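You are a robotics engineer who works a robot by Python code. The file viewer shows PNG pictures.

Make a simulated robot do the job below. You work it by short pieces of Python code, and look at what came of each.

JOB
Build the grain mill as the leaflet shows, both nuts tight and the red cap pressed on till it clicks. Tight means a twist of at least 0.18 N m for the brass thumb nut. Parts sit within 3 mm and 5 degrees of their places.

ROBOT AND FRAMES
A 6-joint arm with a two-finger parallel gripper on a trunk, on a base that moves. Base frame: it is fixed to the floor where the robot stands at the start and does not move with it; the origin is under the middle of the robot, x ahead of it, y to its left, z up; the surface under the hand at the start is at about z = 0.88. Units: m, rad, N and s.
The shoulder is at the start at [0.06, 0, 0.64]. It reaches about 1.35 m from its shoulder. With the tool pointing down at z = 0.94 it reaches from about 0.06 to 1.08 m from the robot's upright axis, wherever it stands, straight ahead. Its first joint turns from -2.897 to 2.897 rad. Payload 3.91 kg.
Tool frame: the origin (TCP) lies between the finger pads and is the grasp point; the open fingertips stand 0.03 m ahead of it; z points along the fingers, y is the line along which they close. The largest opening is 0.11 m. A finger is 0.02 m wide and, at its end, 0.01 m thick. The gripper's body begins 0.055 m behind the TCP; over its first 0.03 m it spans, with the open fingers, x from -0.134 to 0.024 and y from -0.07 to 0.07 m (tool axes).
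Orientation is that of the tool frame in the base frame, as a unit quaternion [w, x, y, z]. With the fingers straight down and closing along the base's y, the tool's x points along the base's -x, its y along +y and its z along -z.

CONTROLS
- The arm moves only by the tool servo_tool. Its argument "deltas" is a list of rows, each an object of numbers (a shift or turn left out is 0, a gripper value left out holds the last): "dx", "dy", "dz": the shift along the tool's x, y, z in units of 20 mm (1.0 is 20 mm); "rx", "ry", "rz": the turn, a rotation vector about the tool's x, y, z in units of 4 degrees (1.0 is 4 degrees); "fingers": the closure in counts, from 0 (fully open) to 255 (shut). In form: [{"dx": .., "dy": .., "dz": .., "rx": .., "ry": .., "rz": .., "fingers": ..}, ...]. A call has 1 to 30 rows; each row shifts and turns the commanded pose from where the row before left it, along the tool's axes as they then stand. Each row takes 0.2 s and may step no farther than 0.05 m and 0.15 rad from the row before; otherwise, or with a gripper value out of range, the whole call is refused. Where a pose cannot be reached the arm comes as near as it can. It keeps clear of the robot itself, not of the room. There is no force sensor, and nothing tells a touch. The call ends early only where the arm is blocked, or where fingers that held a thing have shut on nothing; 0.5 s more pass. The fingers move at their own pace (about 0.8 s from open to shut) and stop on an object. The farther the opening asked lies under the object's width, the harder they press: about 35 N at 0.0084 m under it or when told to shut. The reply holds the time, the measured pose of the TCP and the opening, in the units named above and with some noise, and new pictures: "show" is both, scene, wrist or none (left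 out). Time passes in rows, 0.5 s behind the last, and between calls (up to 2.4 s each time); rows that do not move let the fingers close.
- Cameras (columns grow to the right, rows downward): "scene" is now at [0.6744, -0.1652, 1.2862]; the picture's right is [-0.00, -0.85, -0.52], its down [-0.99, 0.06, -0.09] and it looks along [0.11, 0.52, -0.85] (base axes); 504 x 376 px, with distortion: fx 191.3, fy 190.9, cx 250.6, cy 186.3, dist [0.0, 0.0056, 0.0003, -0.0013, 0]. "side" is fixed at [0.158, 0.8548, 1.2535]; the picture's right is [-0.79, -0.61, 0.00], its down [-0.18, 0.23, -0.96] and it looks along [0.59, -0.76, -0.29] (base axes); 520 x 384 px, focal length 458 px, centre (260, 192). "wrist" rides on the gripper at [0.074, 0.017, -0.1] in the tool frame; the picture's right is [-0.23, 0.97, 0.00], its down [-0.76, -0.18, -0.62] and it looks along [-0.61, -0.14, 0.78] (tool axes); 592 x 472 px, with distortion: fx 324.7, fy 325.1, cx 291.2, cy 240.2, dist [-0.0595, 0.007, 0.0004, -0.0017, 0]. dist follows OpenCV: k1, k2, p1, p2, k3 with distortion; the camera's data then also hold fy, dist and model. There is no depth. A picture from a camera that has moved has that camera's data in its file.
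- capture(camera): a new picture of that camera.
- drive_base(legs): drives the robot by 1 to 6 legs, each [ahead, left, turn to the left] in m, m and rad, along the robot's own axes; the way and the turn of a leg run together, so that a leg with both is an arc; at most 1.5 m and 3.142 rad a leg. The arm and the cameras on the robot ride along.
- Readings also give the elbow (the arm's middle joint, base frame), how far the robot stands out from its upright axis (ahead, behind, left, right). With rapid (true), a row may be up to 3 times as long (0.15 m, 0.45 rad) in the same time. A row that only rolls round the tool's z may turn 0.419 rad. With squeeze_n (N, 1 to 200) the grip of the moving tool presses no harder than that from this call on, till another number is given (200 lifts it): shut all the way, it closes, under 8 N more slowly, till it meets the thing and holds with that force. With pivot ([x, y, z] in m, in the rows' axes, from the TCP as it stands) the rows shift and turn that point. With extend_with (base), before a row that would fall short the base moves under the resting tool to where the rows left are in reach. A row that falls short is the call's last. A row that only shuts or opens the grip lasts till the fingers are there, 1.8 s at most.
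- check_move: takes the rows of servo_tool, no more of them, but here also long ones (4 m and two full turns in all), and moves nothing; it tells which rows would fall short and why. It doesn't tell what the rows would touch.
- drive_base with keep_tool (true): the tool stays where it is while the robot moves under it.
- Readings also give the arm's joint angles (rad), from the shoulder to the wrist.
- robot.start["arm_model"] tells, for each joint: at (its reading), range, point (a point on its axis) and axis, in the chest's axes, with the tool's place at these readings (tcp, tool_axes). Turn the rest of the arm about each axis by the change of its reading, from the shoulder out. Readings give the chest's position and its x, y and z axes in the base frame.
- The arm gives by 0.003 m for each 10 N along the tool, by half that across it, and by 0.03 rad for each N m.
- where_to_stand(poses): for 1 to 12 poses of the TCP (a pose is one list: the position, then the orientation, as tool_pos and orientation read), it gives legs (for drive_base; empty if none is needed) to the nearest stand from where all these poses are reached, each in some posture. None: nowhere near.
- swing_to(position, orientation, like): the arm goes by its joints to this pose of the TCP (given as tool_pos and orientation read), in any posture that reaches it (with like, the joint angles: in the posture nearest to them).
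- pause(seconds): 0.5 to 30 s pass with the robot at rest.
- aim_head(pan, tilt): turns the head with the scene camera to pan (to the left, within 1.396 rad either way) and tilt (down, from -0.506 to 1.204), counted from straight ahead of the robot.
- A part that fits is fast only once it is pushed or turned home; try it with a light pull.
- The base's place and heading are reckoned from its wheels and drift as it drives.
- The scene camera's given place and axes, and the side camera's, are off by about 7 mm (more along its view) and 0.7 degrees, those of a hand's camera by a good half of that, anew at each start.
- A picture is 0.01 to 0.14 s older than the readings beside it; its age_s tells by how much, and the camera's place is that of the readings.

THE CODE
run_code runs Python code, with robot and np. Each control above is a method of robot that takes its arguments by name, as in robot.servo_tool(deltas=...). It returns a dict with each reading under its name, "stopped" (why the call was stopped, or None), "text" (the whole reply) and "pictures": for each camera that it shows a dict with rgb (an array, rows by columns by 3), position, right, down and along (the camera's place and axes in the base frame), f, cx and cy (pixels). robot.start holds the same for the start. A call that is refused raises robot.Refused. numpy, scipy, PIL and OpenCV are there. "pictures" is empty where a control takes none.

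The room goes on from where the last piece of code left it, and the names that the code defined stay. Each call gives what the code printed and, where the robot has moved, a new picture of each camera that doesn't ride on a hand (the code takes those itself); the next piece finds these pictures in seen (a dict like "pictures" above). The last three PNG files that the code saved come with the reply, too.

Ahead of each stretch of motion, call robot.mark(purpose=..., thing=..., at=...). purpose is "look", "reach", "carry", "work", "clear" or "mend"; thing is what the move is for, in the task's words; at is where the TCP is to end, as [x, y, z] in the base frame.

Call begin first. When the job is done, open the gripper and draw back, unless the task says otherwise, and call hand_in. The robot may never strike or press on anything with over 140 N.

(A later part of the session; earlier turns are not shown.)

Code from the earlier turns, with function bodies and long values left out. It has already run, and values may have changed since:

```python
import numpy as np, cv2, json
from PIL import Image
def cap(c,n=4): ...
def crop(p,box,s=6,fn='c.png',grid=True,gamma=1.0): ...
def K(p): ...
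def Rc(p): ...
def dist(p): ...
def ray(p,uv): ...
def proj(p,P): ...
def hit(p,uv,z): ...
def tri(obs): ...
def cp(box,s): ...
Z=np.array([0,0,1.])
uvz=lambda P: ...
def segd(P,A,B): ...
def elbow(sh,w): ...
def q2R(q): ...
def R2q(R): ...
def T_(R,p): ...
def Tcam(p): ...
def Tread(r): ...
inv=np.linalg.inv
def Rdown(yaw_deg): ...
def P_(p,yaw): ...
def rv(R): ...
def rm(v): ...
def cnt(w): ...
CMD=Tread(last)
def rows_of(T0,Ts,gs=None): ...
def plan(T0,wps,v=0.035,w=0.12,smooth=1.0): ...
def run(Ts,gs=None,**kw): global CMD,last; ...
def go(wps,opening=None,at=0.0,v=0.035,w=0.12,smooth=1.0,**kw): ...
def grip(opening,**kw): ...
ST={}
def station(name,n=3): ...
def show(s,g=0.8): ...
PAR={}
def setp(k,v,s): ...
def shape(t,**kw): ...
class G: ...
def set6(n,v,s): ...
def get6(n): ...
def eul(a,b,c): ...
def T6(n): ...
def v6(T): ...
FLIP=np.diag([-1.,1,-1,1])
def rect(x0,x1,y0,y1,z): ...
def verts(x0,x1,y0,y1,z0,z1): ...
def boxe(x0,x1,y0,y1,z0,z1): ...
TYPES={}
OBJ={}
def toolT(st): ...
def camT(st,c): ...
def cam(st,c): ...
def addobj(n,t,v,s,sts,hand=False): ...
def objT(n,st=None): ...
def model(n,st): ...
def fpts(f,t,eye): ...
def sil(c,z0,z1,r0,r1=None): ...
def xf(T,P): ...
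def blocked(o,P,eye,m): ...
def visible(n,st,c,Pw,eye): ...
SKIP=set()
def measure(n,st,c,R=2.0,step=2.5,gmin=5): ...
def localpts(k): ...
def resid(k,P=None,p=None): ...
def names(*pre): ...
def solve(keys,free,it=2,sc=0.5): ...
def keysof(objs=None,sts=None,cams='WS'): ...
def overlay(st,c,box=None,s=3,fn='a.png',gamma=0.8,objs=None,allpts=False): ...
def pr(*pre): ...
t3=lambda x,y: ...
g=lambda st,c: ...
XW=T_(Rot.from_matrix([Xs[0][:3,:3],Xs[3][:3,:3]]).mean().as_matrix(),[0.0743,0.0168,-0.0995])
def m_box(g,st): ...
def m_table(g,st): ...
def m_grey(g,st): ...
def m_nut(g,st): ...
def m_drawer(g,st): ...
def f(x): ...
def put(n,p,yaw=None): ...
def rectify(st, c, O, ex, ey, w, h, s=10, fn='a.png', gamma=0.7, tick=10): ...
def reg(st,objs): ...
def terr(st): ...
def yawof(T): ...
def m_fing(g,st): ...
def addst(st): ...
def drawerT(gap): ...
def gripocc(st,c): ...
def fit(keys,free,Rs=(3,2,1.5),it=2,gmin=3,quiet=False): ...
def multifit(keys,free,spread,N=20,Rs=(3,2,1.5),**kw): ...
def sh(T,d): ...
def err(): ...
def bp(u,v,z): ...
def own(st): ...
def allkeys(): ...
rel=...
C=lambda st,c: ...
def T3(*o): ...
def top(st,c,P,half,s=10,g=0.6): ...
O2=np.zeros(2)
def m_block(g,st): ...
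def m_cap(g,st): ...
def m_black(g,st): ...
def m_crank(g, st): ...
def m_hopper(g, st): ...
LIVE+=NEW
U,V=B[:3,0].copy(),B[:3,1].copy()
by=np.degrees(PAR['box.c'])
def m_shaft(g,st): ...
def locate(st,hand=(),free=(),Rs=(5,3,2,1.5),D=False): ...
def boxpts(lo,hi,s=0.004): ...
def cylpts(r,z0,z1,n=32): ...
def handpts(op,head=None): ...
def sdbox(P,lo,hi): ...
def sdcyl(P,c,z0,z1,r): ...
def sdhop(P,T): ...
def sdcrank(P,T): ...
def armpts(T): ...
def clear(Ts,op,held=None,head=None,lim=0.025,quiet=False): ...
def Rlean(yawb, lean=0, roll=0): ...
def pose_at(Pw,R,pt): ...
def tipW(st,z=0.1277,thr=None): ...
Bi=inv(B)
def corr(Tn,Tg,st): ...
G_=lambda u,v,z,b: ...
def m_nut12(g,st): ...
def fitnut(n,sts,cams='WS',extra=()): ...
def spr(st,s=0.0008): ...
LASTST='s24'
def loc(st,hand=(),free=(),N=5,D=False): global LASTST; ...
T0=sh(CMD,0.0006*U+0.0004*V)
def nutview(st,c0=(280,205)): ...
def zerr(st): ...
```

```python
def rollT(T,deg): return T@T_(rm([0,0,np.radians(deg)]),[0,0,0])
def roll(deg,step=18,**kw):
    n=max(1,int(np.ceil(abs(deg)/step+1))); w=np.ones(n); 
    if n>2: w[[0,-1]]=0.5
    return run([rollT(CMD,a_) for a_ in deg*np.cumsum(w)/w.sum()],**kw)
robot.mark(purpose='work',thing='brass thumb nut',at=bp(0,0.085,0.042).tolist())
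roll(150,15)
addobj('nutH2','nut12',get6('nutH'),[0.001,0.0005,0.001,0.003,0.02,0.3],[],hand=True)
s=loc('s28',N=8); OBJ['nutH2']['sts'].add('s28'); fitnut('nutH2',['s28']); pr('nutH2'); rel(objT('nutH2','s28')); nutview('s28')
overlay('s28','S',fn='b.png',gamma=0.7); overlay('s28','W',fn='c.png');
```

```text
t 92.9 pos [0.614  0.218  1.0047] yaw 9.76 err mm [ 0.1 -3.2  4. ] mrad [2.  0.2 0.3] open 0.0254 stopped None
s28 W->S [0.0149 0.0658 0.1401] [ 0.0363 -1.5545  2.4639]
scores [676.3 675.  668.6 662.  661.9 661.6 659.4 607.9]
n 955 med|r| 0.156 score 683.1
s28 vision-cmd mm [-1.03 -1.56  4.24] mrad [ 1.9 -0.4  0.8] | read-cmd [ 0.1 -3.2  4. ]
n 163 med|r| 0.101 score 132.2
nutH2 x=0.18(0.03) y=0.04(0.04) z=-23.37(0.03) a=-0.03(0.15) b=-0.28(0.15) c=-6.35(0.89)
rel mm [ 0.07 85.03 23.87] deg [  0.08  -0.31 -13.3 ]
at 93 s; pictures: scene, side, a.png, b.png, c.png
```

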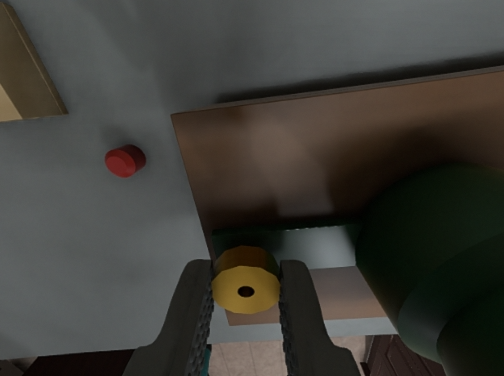

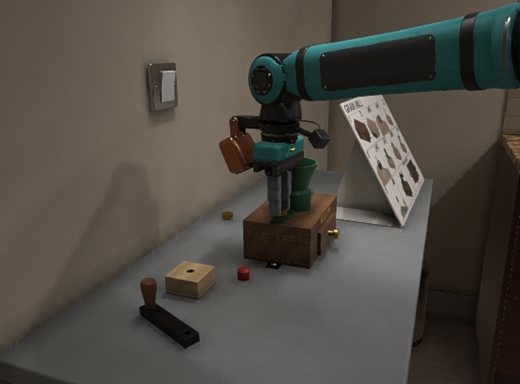

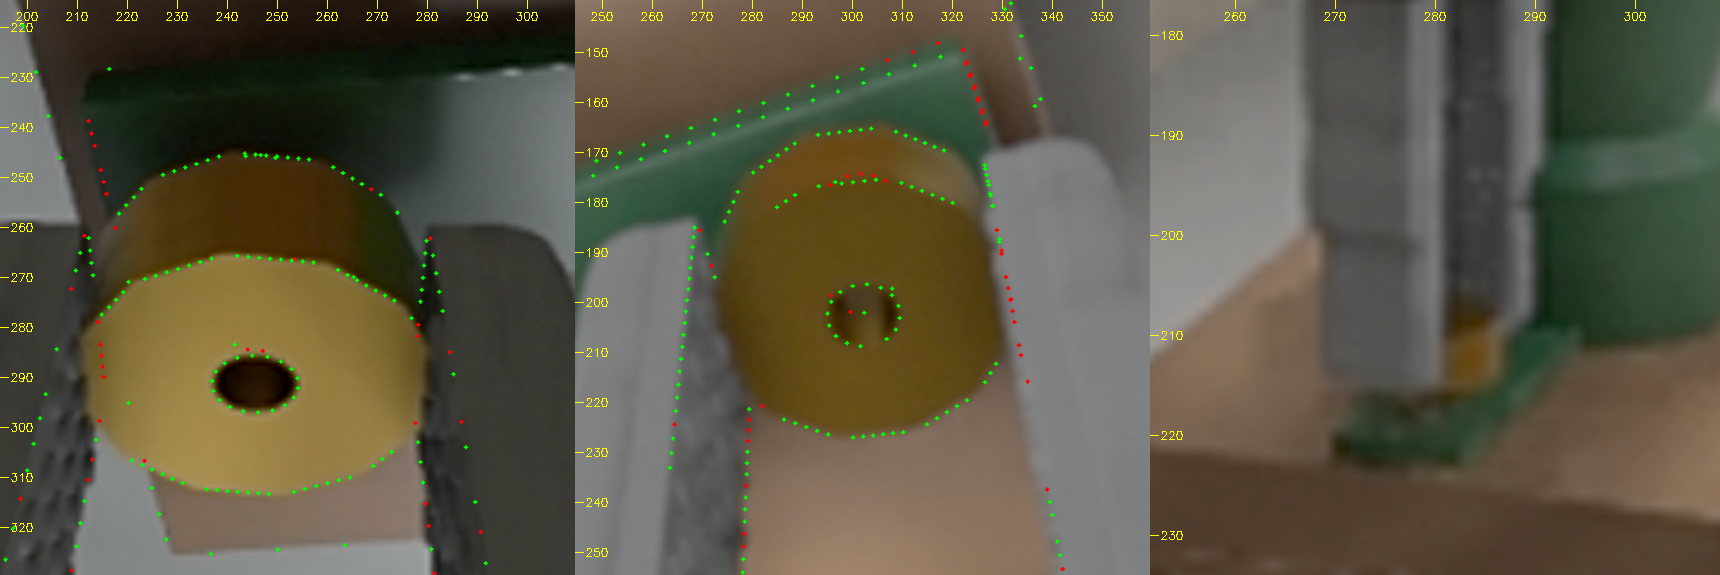

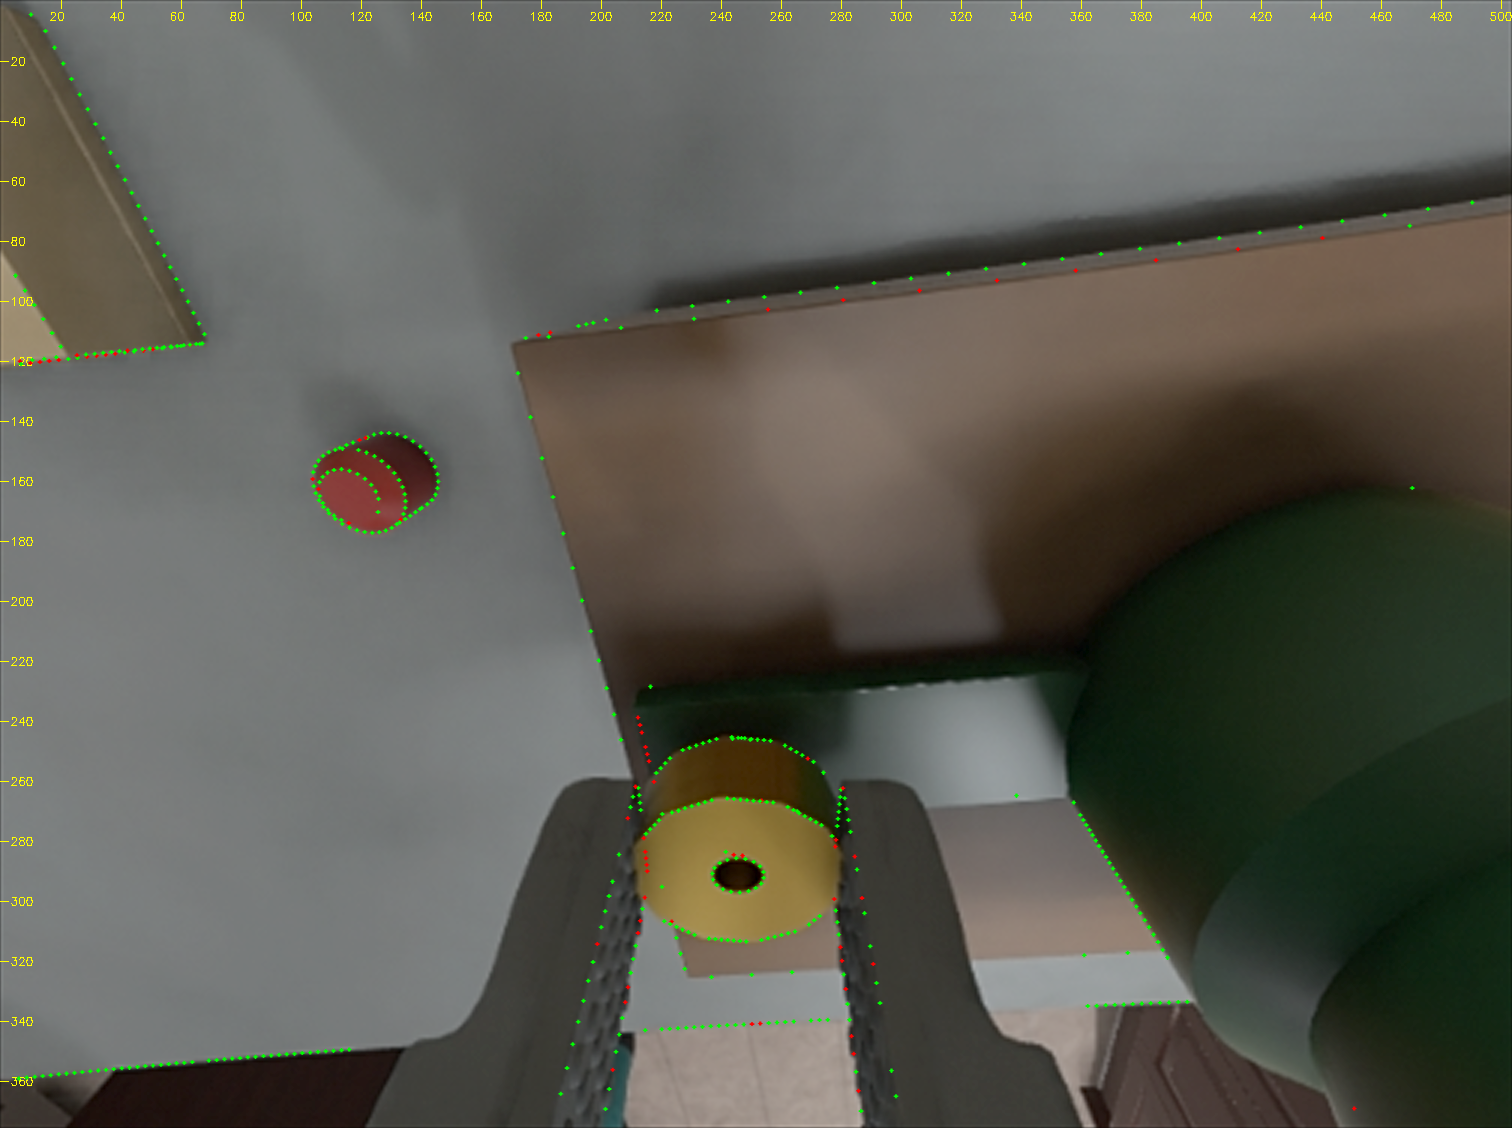

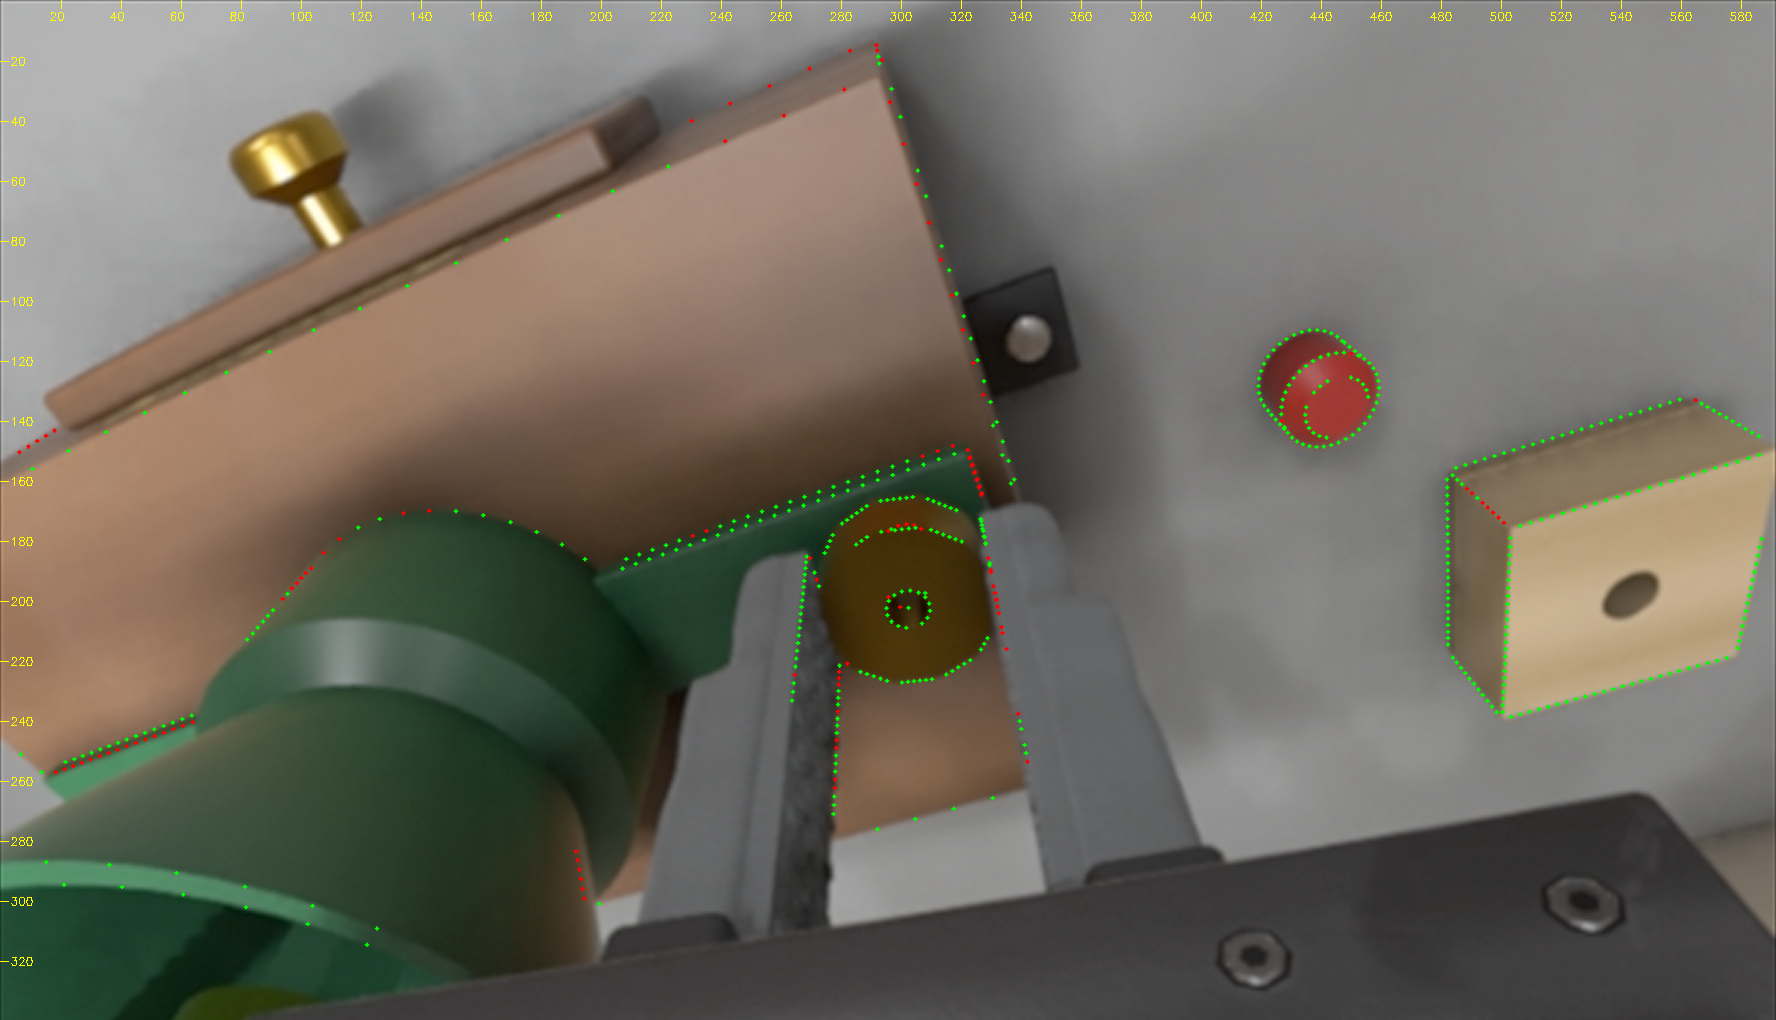

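```python
def wyaw():
    p=robot.capture(camera='wrist')['pictures']['wrist']; T=Tcam(p)@inv(XW); return 1000*rv(T[:3,:3]@CMD[:3,:3].T)[2]
NK=[0]
def nutloc(st,z0,v_=0.085,N=4):
    s=loc(st,N=N); n='n_'+st; addobj(n,'nut12',[*bp(0,v_,z0),0,0,np.radians(yawof(CMD))],[0.0005,0.0005,0.002,0,0,0.3],[st]); fitnut(n,[st])
    Tn=T6(n); h=v6(FLIP@inv(toolT(st))@Tn); print(st,'nut',np.round(1000*xf(Bi,Tn[:3,3]),2),'yaw mod30 %.1f'%((np.degrees(PAR[n+'.c'])-by+15)%30-15),'in hand z %.2f yaw %.1f'%(h[2]*1000,(np.degrees(h[5])+15)%30-15)); return xf(Bi,Tn[:3,3])[2]
print('twist held',wyaw())
grip(0.0325); print('twist free',wyaw()); zn=nutloc('s29',0.0239)
roll(-153,22); grip(0.0); zn=nutloc('s30',zn)
roll(150,18); zn=nutloc('s31',zn); print('twist held',wyaw()); nutview('s31')
```

```text
twist held 1.6880330013516298
t 93.5 pos [0.6139 0.2193 1.0003] yaw 9.76 err mm [ 0.  -1.9 -0.4] mrad [1.8 2.2 0.3] open 0.0325 stopped None
twist free 0.590561503463785
s29 W->S [0.0154 0.0643 0.141 ] [ 0.037  -1.5536  2.4641]
scores [665.2 624.3 614.5 557.1]
n 977 med|r| 0.159 score 689.6
s29 vision-cmd mm [-0.83 -2.11  0.51] mrad [ 2.3  1.4 -0.1] | read-cmd [ 0.  -1.9 -0.4]
n 232 med|r| 0.126 score 182.4
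s29 nut [ 0.07 85.04 23.88] yaw mod30 -13.4 in hand z -19.63 yaw -6.4
t 95.6 pos [0.6141 0.2194 1.0002] yaw 162.62 err mm [ 0.2 -1.8 -0.5] mrad [-3.7  2.6 -2. ] open 0.0325 stopped None
t 96.2 pos [0.6142 0.2198 1.0002] yaw 162.62 err mm [ 0.3 -1.4 -0.5] mrad [-3.7  2.6 -2. ] open 0.0269 stopped None
s30 W->S [0.0145 0.0658 0.1407] [ 0.0373 -1.5502  2.4662]
scores [710.  684.8 682.9 563.6]
n 1022 med|r| 0.172 score 718.6
s30 vision-cmd mm [-0.18 -1.68  0.44] mrad [-3.2  4.2 -0.2] | read-cmd [ 0.3 -1.4 -0.5]
n 186 med|r| 0.189 score 129.4
s30 nut [ 0.12 85.25 23.9 ] yaw mod30 -13.6 in hand z -19.54 yaw -9.6
t 98.7 pos [0.6134 0.2198 0.9999] yaw 12.63 err mm [-0.5 -1.4 -0.8] mrad [ 1.3  6.2 -1.9] open 0.0272 stopped None
s31 W->S [0.0148 0.0658 0.1403] [ 0.0379 -1.5521  2.4656]
scores [662.6 659.4 656.8 655.8]
n 953 med|r| 0.154 score 666.9
s31 vision-cmd mm [-1.3  -1.65  0.12] mrad [ 1.4  9.  -1.8] | read-cmd [-0.5 -1.4 -0.8]
n 189 med|r| 0.112 score 146.1
s31 nut [ 0.08 85.02 23.47] yaw mod30 -12.9 in hand z -19.65 yaw -8.8
twist held -0.9690137921865505
at 99 s; pictures: scene, side, a.png
```

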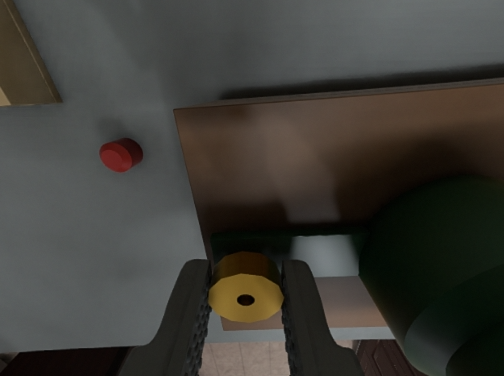

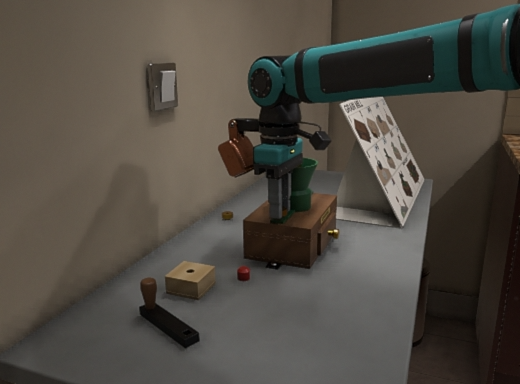

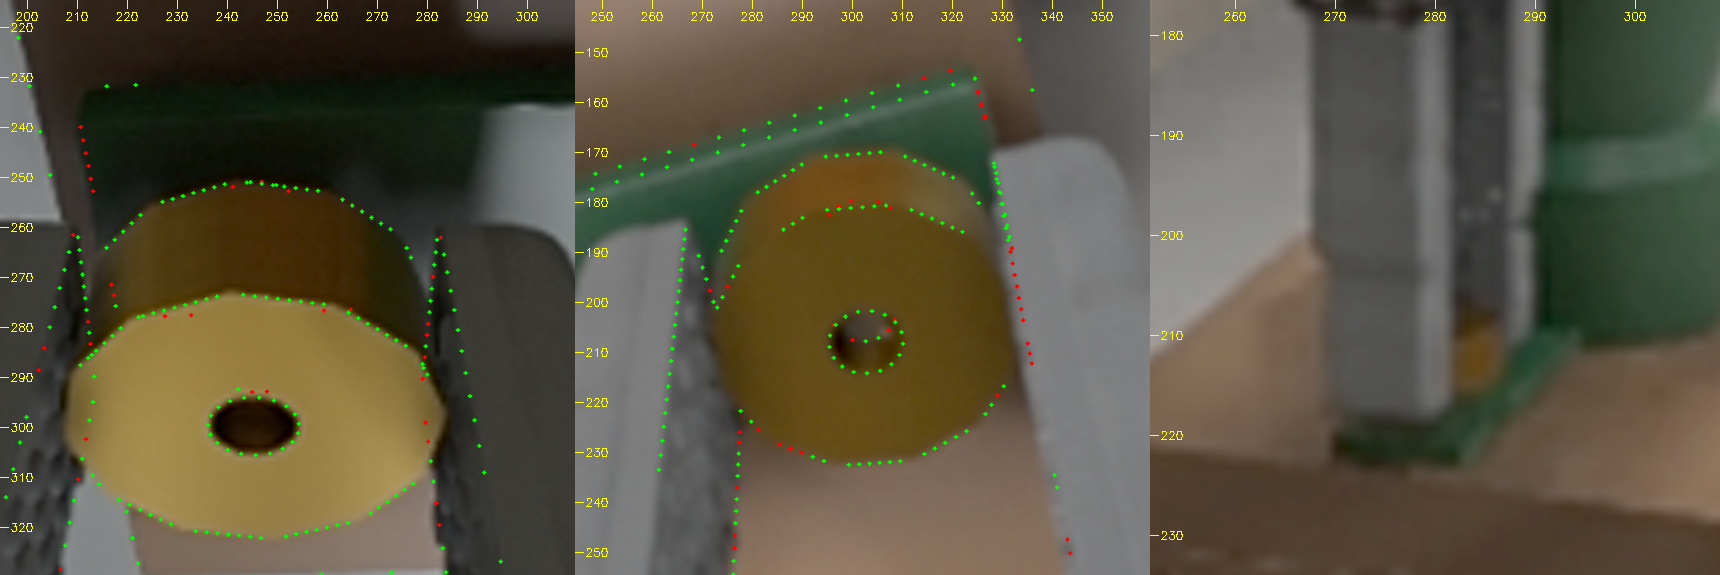

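```python
def rollTs(T,deg,step):
    n=max(1,int(np.ceil(abs(deg)/step+1))); w=np.ones(n)
    if n>2: w[[0,-1]]=0.5
    return [rollT(T,a_) for a_ in deg*np.cumsum(w)/w.sum()]
def stroke(back,fwd,shift=None,fstep=20,**kw):
    Ts=[CMD.copy()]; gs=[cnt(0.0325)]
    b_=rollTs(CMD,-back,22)
    if shift is not None: b_=rollTs(CMD,-back+4,22); b_.append(sh(rollT(CMD,-back),shift))
    Ts+=b_; gs+=[None]*len(b_); Ts.append(Ts[-1].copy()); gs.append(255.0)
    f_=rollTs(Ts[-1],fwd,fstep); Ts+=f_; gs+=[None]*len(f_)
    return run(Ts,gs,**kw)
import io,contextlib
def qnut(st,z0,v_=0.085):
    with contextlib.redirect_stdout(io.StringIO()) as f: z=nutloc(st,z0,v_)
    L=f.getvalue().splitlines(); print('   ',[l for l in L if 'vision' in l][0].split('|')[0],'|',L[-1],'| twist %.1f'%wyaw()); return z
k=32
for i in range(9):
    back=(by+137)-yawof(CMD)
    r=stroke(back,150)
    z=qnut('s%d'%k,zn-0.0004); k+=1; dz=zn-z; zn=z
    if r['stopped'] or dz<0.00028 or zn<0.0199: break
nutview('s%d'%(k-1))
```

```text
t 103.9 pos [0.6134 0.2195 0.9992] yaw 3.67 err mm [-0.5 -1.7 -1.5] mrad [ 1.9  4.1 -1.2] open 0.0271 stopped None
    s32 vision-cmd mm [-1.47 -1.61  0.07] mrad [ 2.8  4.3 -1.9]  | s32 nut [ 0.04 84.99 23.07] yaw mod30 -12.7 in hand z -19.99 yaw 0.4 | twist -1.0
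t 109.0 pos [0.6138 0.2197 0.9995] yaw 3.44 err mm [-0.1 -1.5 -1.2] mrad [-0.1  4.  -5.2] open 0.0264 stopped None
    s33 vision-cmd mm [-1.15 -1.46  0.34] mrad [-0.9  4.5 -3.5]  | s33 nut [ 0.1  85.06 22.61] yaw mod30 -13.5 in hand z -20.74 yaw -0.3 | twist -0.9
t 114.1 pos [0.6138 0.2196 0.9993] yaw 3.44 err mm [-0.1 -1.6 -1.4] mrad [-2.  -0.1 -5.2] open 0.0251 stopped None
    s34 vision-cmd mm [-1.16 -1.43  0.15] mrad [ 0.1  2.4 -3.9]  | s34 nut [ 0.22 85.1  22.03] yaw mod30 -6.2 in hand z -21.13 yaw 7.0 | twist -1.2
t 119.9 pos [0.6136 0.2195 0.9992] yaw 3.90 err mm [-0.3 -1.7 -1.5] mrad [1.9 4.1 2.8] open 0.0269 stopped None
    s35 vision-cmd mm [-1.31 -1.72  0.05] mrad [3.2 4.  2.8]  | s35 nut [ 0.19 85.07 21.67] yaw mod30 -5.4 in hand z -21.38 yaw 7.4 | twist 2.7
t 125.2 pos [0.6121 0.2191 1.0012] yaw 3.44 err mm [-1.8 -2.1  0.5] mrad [ 0.   0.  -5.2] open 0.0269 stopped None
    s36 vision-cmd mm [-1.45 -1.47  0.71] mrad [ 0.8  1.7 -3. ]  | s36 nut [ 0.11 85.08 21.35] yaw mod30 -6.3 in hand z -22.36 yaw 6.9 | twist -0.8
t 130.6 pos [0.6124 0.2191 1.0012] yaw 3.78 err mm [-1.5 -2.1  0.5] mrad [3.9 2.1 0.8] open 0.0255 stopped None
    s37 vision-cmd mm [-1.12 -1.47  0.7 ] mrad [2.4 1.6 1.6]  | s37 nut [ 0.2  85.12 20.83] yaw mod30 -6.2 in hand z -22.88 yaw 6.7 | twist 3.3
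t 136.0 pos [0.6125 0.2192 1.0007] yaw 3.44 err mm [-1.4 -2.  -0. ] mrad [-2.1  1.9 -5.2] open 0.0267 stopped None
    s38 vision-cmd mm [-0.97 -1.66  0.26] mrad [-0.9  3.5 -2.7]  | s38 nut [ 0.41 85.19 20.08] yaw mod30 -3.8 in hand z -23.18 yaw 9.4 | twist -2.9
t 141.6 pos [0.6126 0.2191 1.0011] yaw 3.90 err mm [-1.3 -2.1  0.4] mrad [-0.1  2.   2.8] open 0.0253 stopped None
    s39 vision-cmd mm [-0.83 -1.77  0.63] mrad [1.7 4.1 5.5]  | s39 nut [ 0.47 85.22 19.77] yaw mod30 -2.5 in hand z -23.86 yaw 10.1 | twist 4.8
at 142 s; pictures: scene, side, a.png
```

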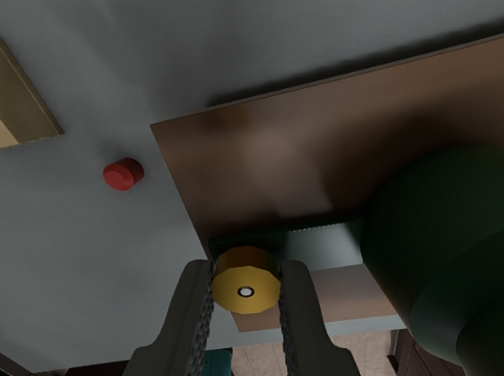

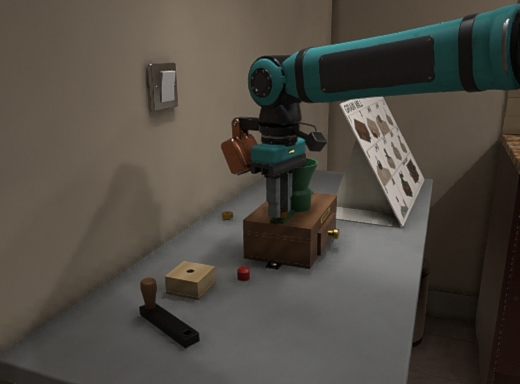

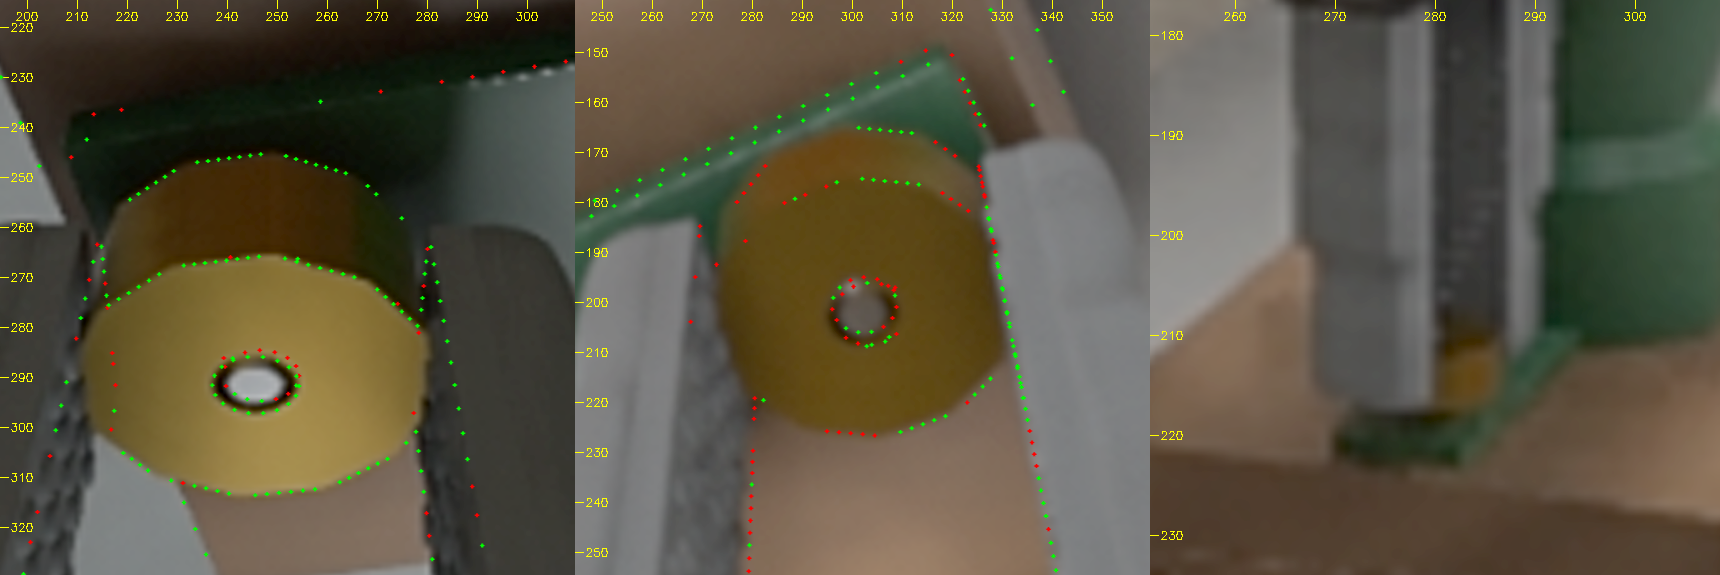

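```python
def stroke2(back,fwd,shift=None,fstep=20,**kw):   # fingers already open
    b_=rollTs(CMD,-back,22)
    if shift is not None: b_=rollTs(CMD,-back+4,22); b_.append(sh(rollT(CMD,-back),shift))
    Ts=b_+[b_[-1].copy()]; gs=[None]*len(b_)+[255.0]; f_=rollTs(Ts[-1],fwd,fstep)
    return run(Ts+f_,gs+[None]*len(f_),**kw)
def vyaw(st): return 1000*rv(toolT(st)[:3,:3]@ST[st]['cmd'][:3,:3].T)[2]
def nq(v_=0.085,dz=0.0):
    global k,zn
    zn=qnut('s%d'%k,zn-dz,v_); k+=1; return 's%d'%(k-1)
def letgo(a_,v_=0.085):
    w0=wyaw(); grip(0.0325); w1=wyaw(); b_=nq(v_); print('   torque by reading %.2f, by pictures %.2f N m'%((w0-w1)/30,(vyaw(a_)-vyaw(b_))/30))
r=stroke(by+143-yawof(CMD),150,shift=-0.0016*Z); a_=nq(dz=0.0004); nutview(a_); letgo(a_)
```

```text
t 147.4 pos [0.6143 0.2202 0.9993] yaw 9.52 err mm [ 0.4 -1.   0.2] mrad [-0.2  2.  -3.8] open 0.0265 stopped None
    s40 vision-cmd mm [-0.73 -1.66  0.69] mrad [ 2.6  4.3 -4.2]  | s40 nut [ 0.35 85.18 19.85] yaw mod30 -7.1 in hand z -22.24 yaw 0.1 | twist -4.1
t 148.2 pos [0.6144 0.2197 0.999 ] yaw 9.52 err mm [ 0.5 -1.5 -0.1] mrad [ 1.7  4.2 -3.8] open 0.0325 stopped None
    s41 vision-cmd mm [-0.65 -2.    0.43] mrad [ 2.   5.2 -5.2]  | s41 nut [ 0.13 85.09 20.16] yaw mod30 -7.9 in hand z -21.68 yaw -0.6 | twist -4.7
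   torque by reading 0.02, by pictures 0.04 N m
at 148 s; pictures: scene, side, a.png
```

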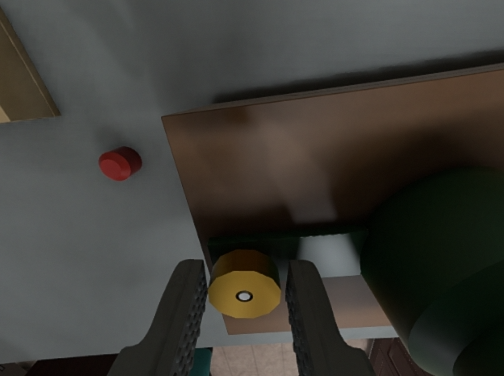

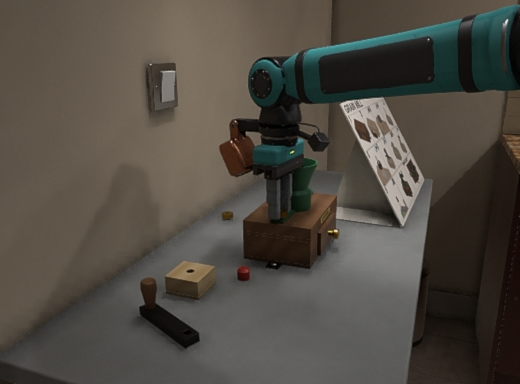

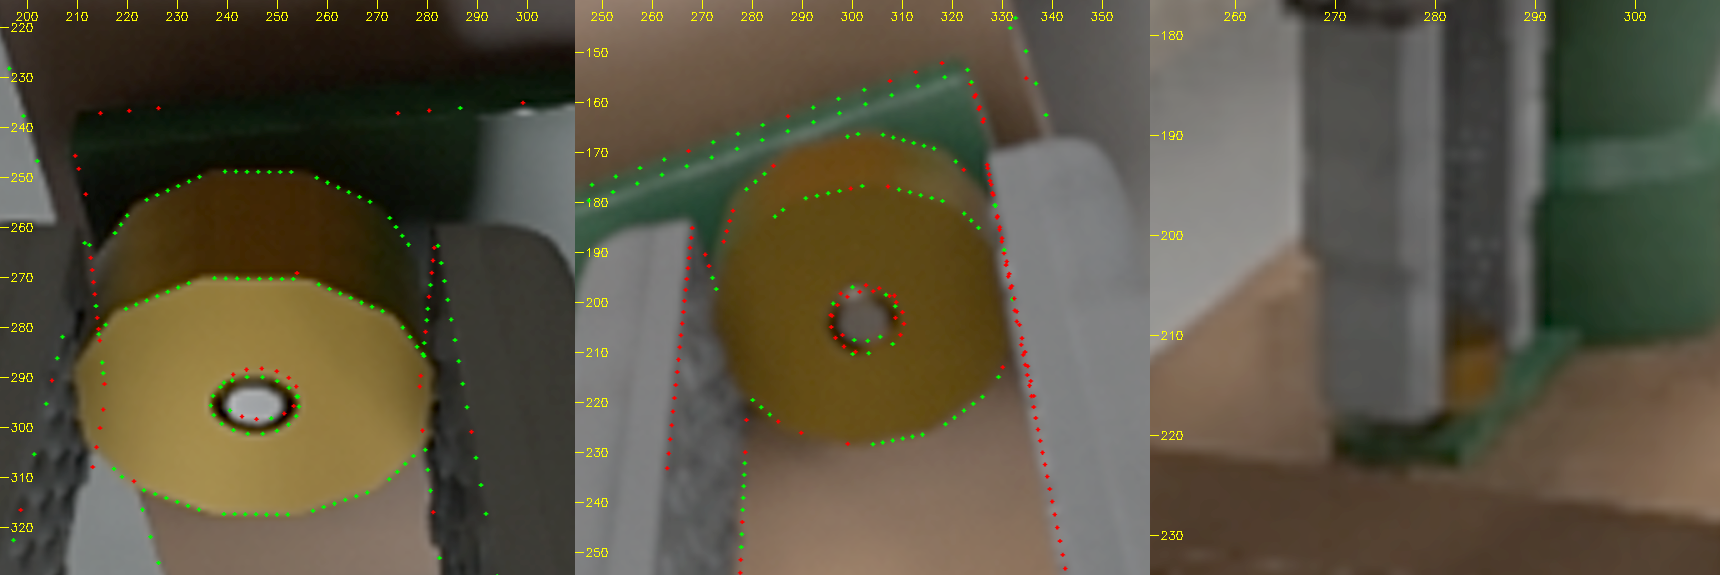

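```python
def m_nut12(g,st):
    an=np.radians(15+30*np.arange(13)); P=np.c_[g.R*np.cos(an),g.R*np.sin(an)]
    return [('L',(*P[i],z),(*P[i+1],z)) for z in (0,-g.h) for i in range(12)]+([] if st in NOHOLE else [('C',(0,0,0),g.rc)]),[('Y',O2,-g.h,0,g.R*0.966)]
TYPES['nut12']=m_nut12; NOHOLE=set()
def nutloc(st,z0,v_=0.085,N=4):
    s=station(st); reg(st,LIVE); n='n_'+st
    if z0<0.022: NOHOLE.add(st)
    for i in range(22,34): SKIP.update({('box',st,c,i) for c in 'WS'})
    addobj(n,'nut12',[*bp(0.0001,v_,z0),0,0,np.radians(yawof(CMD))],[0.0002,0.0002,0.002,0,0,0.3],[st])
    multifit(keysof(LIVE,sts=[st]),own(st),spr(st),N=N,Rs=(6,4,2.5,1.5),gmin=4); fitnut(n,[st]); terr(st)
    Tn=T6(n); h=v6(FLIP@inv(toolT(st))@Tn); print(st,'nut',np.round(1000*xf(Bi,Tn[:3,3]),2),'yaw mod30 %.1f'%((np.degrees(PAR[n+'.c'])-by+15)%30-15),'in hand z %.2f yaw %.1f'%(h[2]*1000,(np.degrees(h[5])+15)%30-15)); return xf(Bi,Tn[:3,3])[2]
r=stroke2(by+142.5-yawof(CMD),150,fstep=15); a_=nq(dz=0.0004); nutview(a_); letgo(a_)
```

```text
t 153.8 pos [0.6141 0.2203 0.999 ] yaw 9.06 err mm [ 0.2 -0.9 -0.1] mrad [-2.3  3.8 -3.1] open 0.0266 stopped None
    s42 vision-cmd mm [-0.99 -1.43  0.47] mrad [-2.5  4.4 -1.8]  | s42 nut [ 0.11 85.08 20.23] yaw mod30 -8.3 in hand z -21.63 yaw -0.7 | twist -0.1
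t 154.4 pos [0.6141 0.2197 0.9988] yaw 8.95 err mm [ 0.2 -1.5 -0.3] mrad [-2.3  3.8 -5.1] open 0.0322 stopped None
    s43 vision-cmd mm [-0.92 -2.05  0.24] mrad [-1.9  5.5 -2.2]  | s43 nut [ 0.02 85.   20.29] yaw mod30 -8.7 in hand z -21.35 yaw -1.1 | twist -1.4
   torque by reading 0.05, by pictures 0.02 N m
at 154 s; pictures: scene, side, a.png
```

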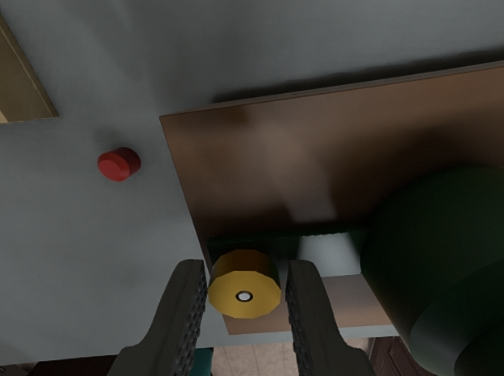

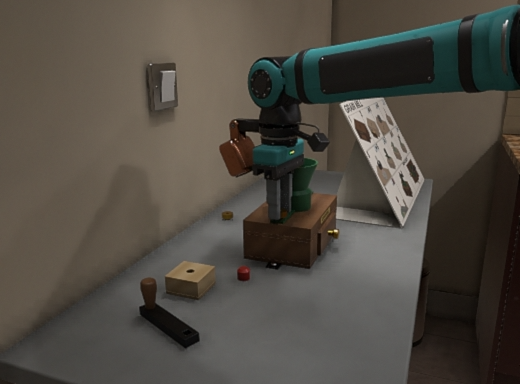

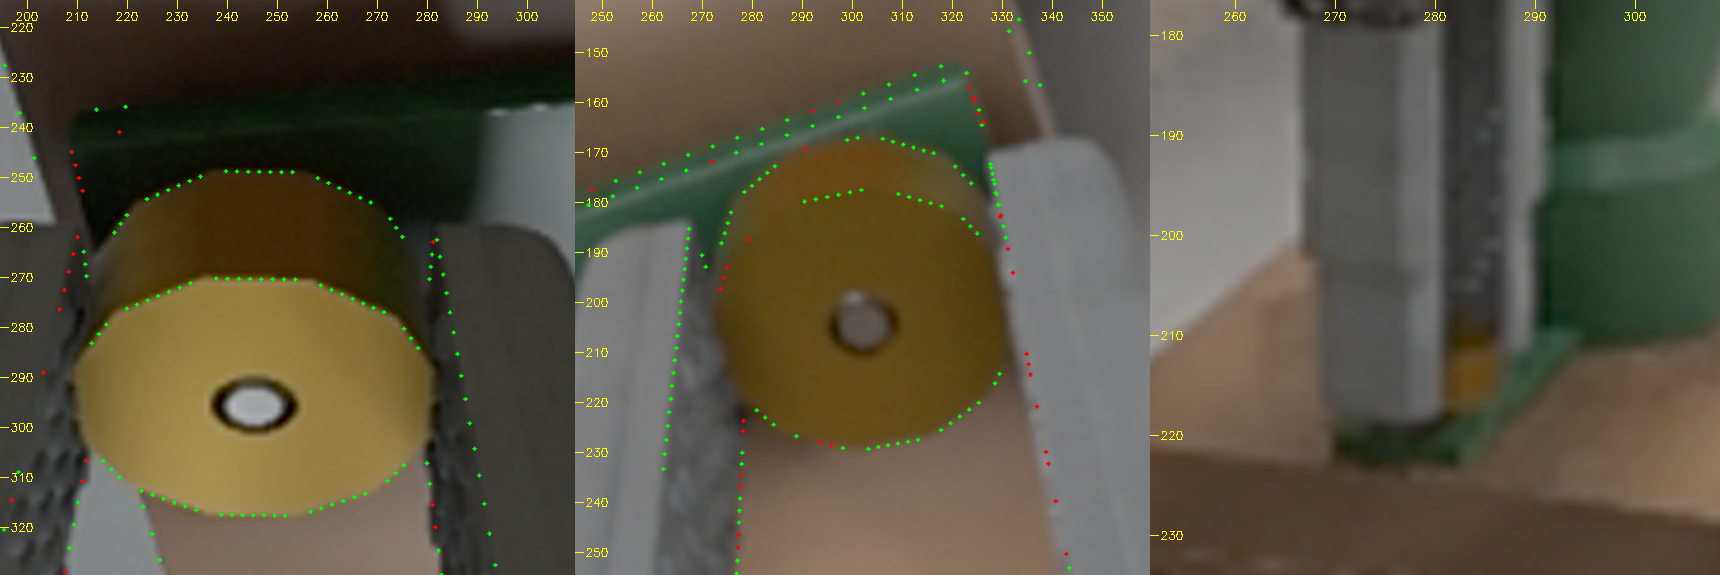

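```python
ims=[]
for st in ['s35','s36','s37','s38','s39','s40','s41','s42','s43']:
    n='n_'+st; NOHOLE.add(st)
    for i in range(22,34): SKIP.update({('box',st,c,i) for c in 'WS'})
    with contextlib.redirect_stdout(io.StringIO()):
        multifit(keysof(LIVE,sts=[st]),own(st),spr(st),N=4,Rs=(4,2.5,1.5),gmin=4); fitnut(n,[st])
    print(st,np.round(1000*xf(Bi,T6(n)[:3,3]),2),'%.1f'%((np.degrees(PAR[n+'.c'])-by+15)%30-15),'vyaw %.1f'%vyaw(st),ST[st]['q'][-1],'%.4f'%(np.radians(yawof(ST[st]['cmd']))+ST[st]['q'][-1]+ST[st]['q'][0]), 'S-vs-tool twist %.1f'%(1000*rv((inv(toolT(st))@camT(st,'S'))[:3,:3]@(inv(toolT('s43'))@camT('s43','S'))[:3,:3].T)[2]))
    c0=proj(C(st,'S'),T6(n)[:3,3])[0].round(); ims.append(crop(ST[st]['S'],(c0[0]-14,c0[1]-11,c0[0]+14,c0[1]+11),16,None,grid=False))
Image.fromarray(np.vstack([np.hstack(ims[i:i+3]) for i in (0,3,6)])).save('a.png')
P=bp(0,0.085,0); d=P-C('s43','D')['position']; d[2]=0; d/=np.linalg.norm(d); ex=np.cross(d,Z)
Image.fromarray(np.hstack([rectify(st,'S',bp(0.013,0.11,0.012),-V,-Z,60,20,12,None,0.45,tick=2) for st in ['s29','s43']])).save('b.png')
```

```text
s35 [ 0.05 85.03 21.85] -5.7 vyaw 2.4 -0.175 0.0002 S-vs-tool twist 0.3
s36 [ 0.04 85.02 21.44] -6.3 vyaw -2.8 -0.169 0.0042 S-vs-tool twist 0.6
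s37 [ 0.06 85.03 21.06] -6.3 vyaw 1.9 -0.175 0.0002 S-vs-tool twist -0.1
s38 [ 0.15 85.06 20.51] -3.6 vyaw -2.7 -0.168 0.0052 S-vs-tool twist -0.7
s39 [ 0.29 85.09 20.1 ] -2.5 vyaw 5.6 -0.176 -0.0028 S-vs-tool twist -1.1
s40 [ 0.13 85.1  20.17] -7.3 vyaw -4.3 -0.272 0.0079 S-vs-tool twist -0.8
s41 [ 0.01 85.   20.3 ] -8.0 vyaw -5.0 -0.272 0.0079 S-vs-tool twist 0.3
s42 [ 0.08 85.05 20.27] -8.3 vyaw -1.7 -0.265 0.0042 S-vs-tool twist -0.1
s43 [ 0.01 84.99 20.31] -8.8 vyaw -2.2 -0.265 0.0042 S-vs-tool twist 0.0
at 154 s; pictures: a.png, b.png
```

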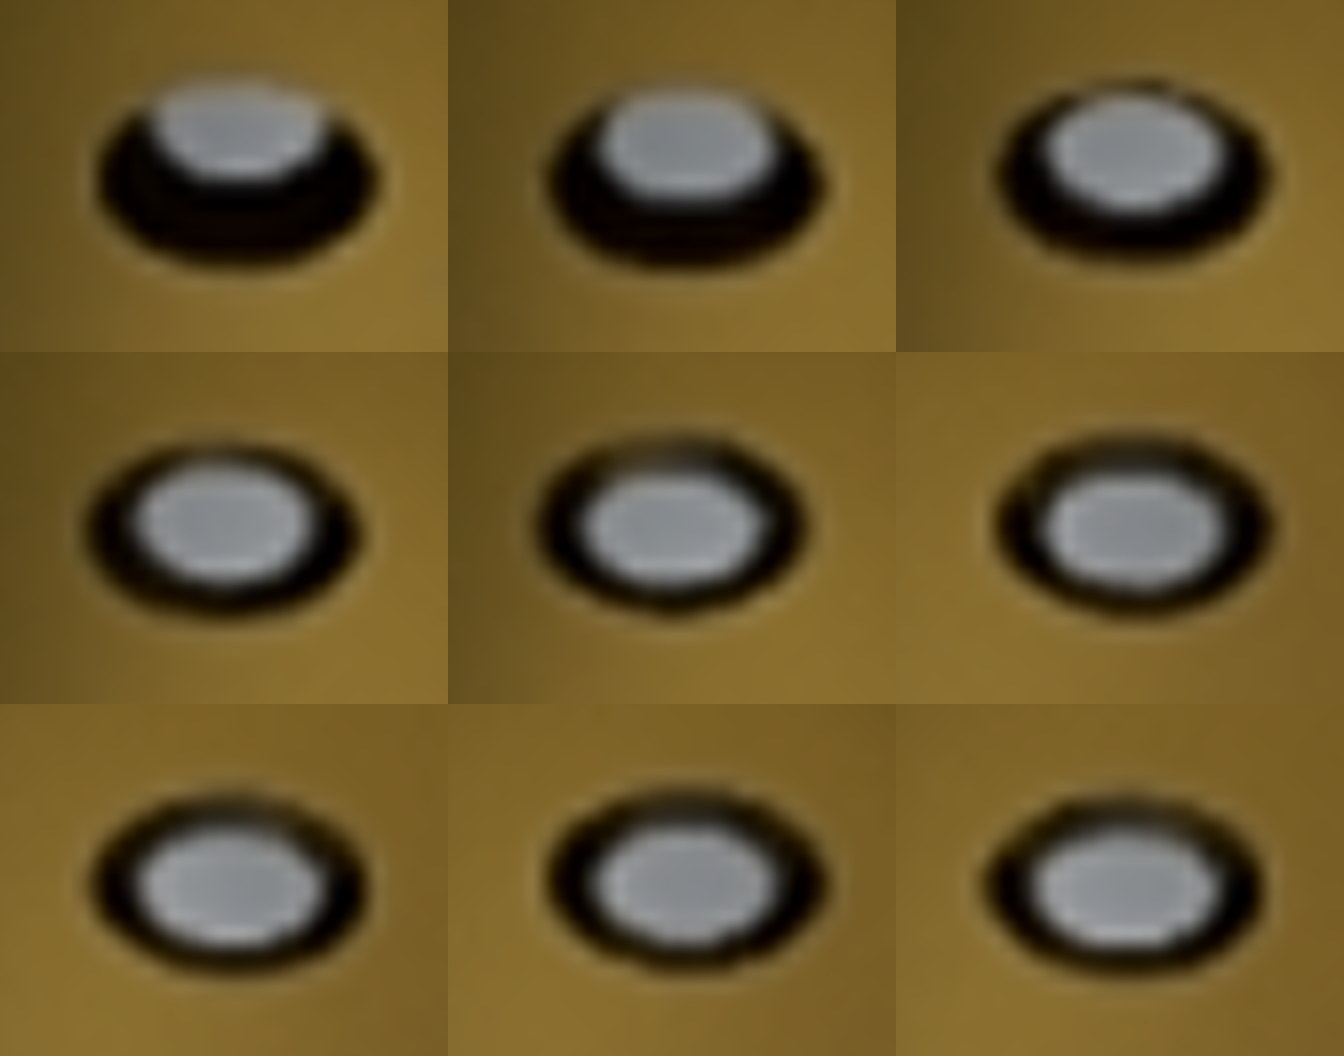

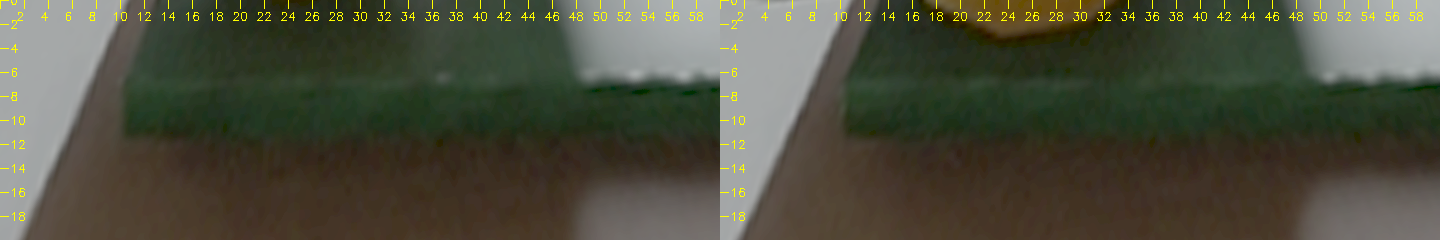

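```python
shape('hopper',te=(5,0.1))
r=stroke2(by+21.4-yawof(CMD),12,fstep=4,squeeze_n=26); a_=nq(); nutview(a_); letgo(a_)
```

```text
t 157.1 pos [0.6142 0.2203 0.9993] yaw 26.35 err mm [ 0.3 -0.9  0.2] mrad [1.9 0.5 3.7] open 0.0273 stopped None
    s44 vision-cmd mm [-0.75 -1.36  0.63] mrad [0.8 2.5 6.2]  | s44 nut [ 0.14 85.14 20.22] yaw mod30 -9.4 in hand z -21.81 yaw 10.8 | twist 7.4
t 157.7 pos [0.6141 0.2192 0.9994] yaw 25.88 err mm [ 0.2 -2.   0.3] mrad [-0.5  1.9 -4.5] open 0.0319 stopped None
    s45 vision-cmd mm [-0.62 -2.33  1.26] mrad [ 1.9  3.5 -3.3]  | s45 nut [ 0.1  85.09 20.27] yaw mod30 -9.2 in hand z -22.40 yaw 11.6 | twist -1.0
   torque by reading 0.28, by pictures 0.32 N m
at 158 s; pictures: scene, side, a.png
```

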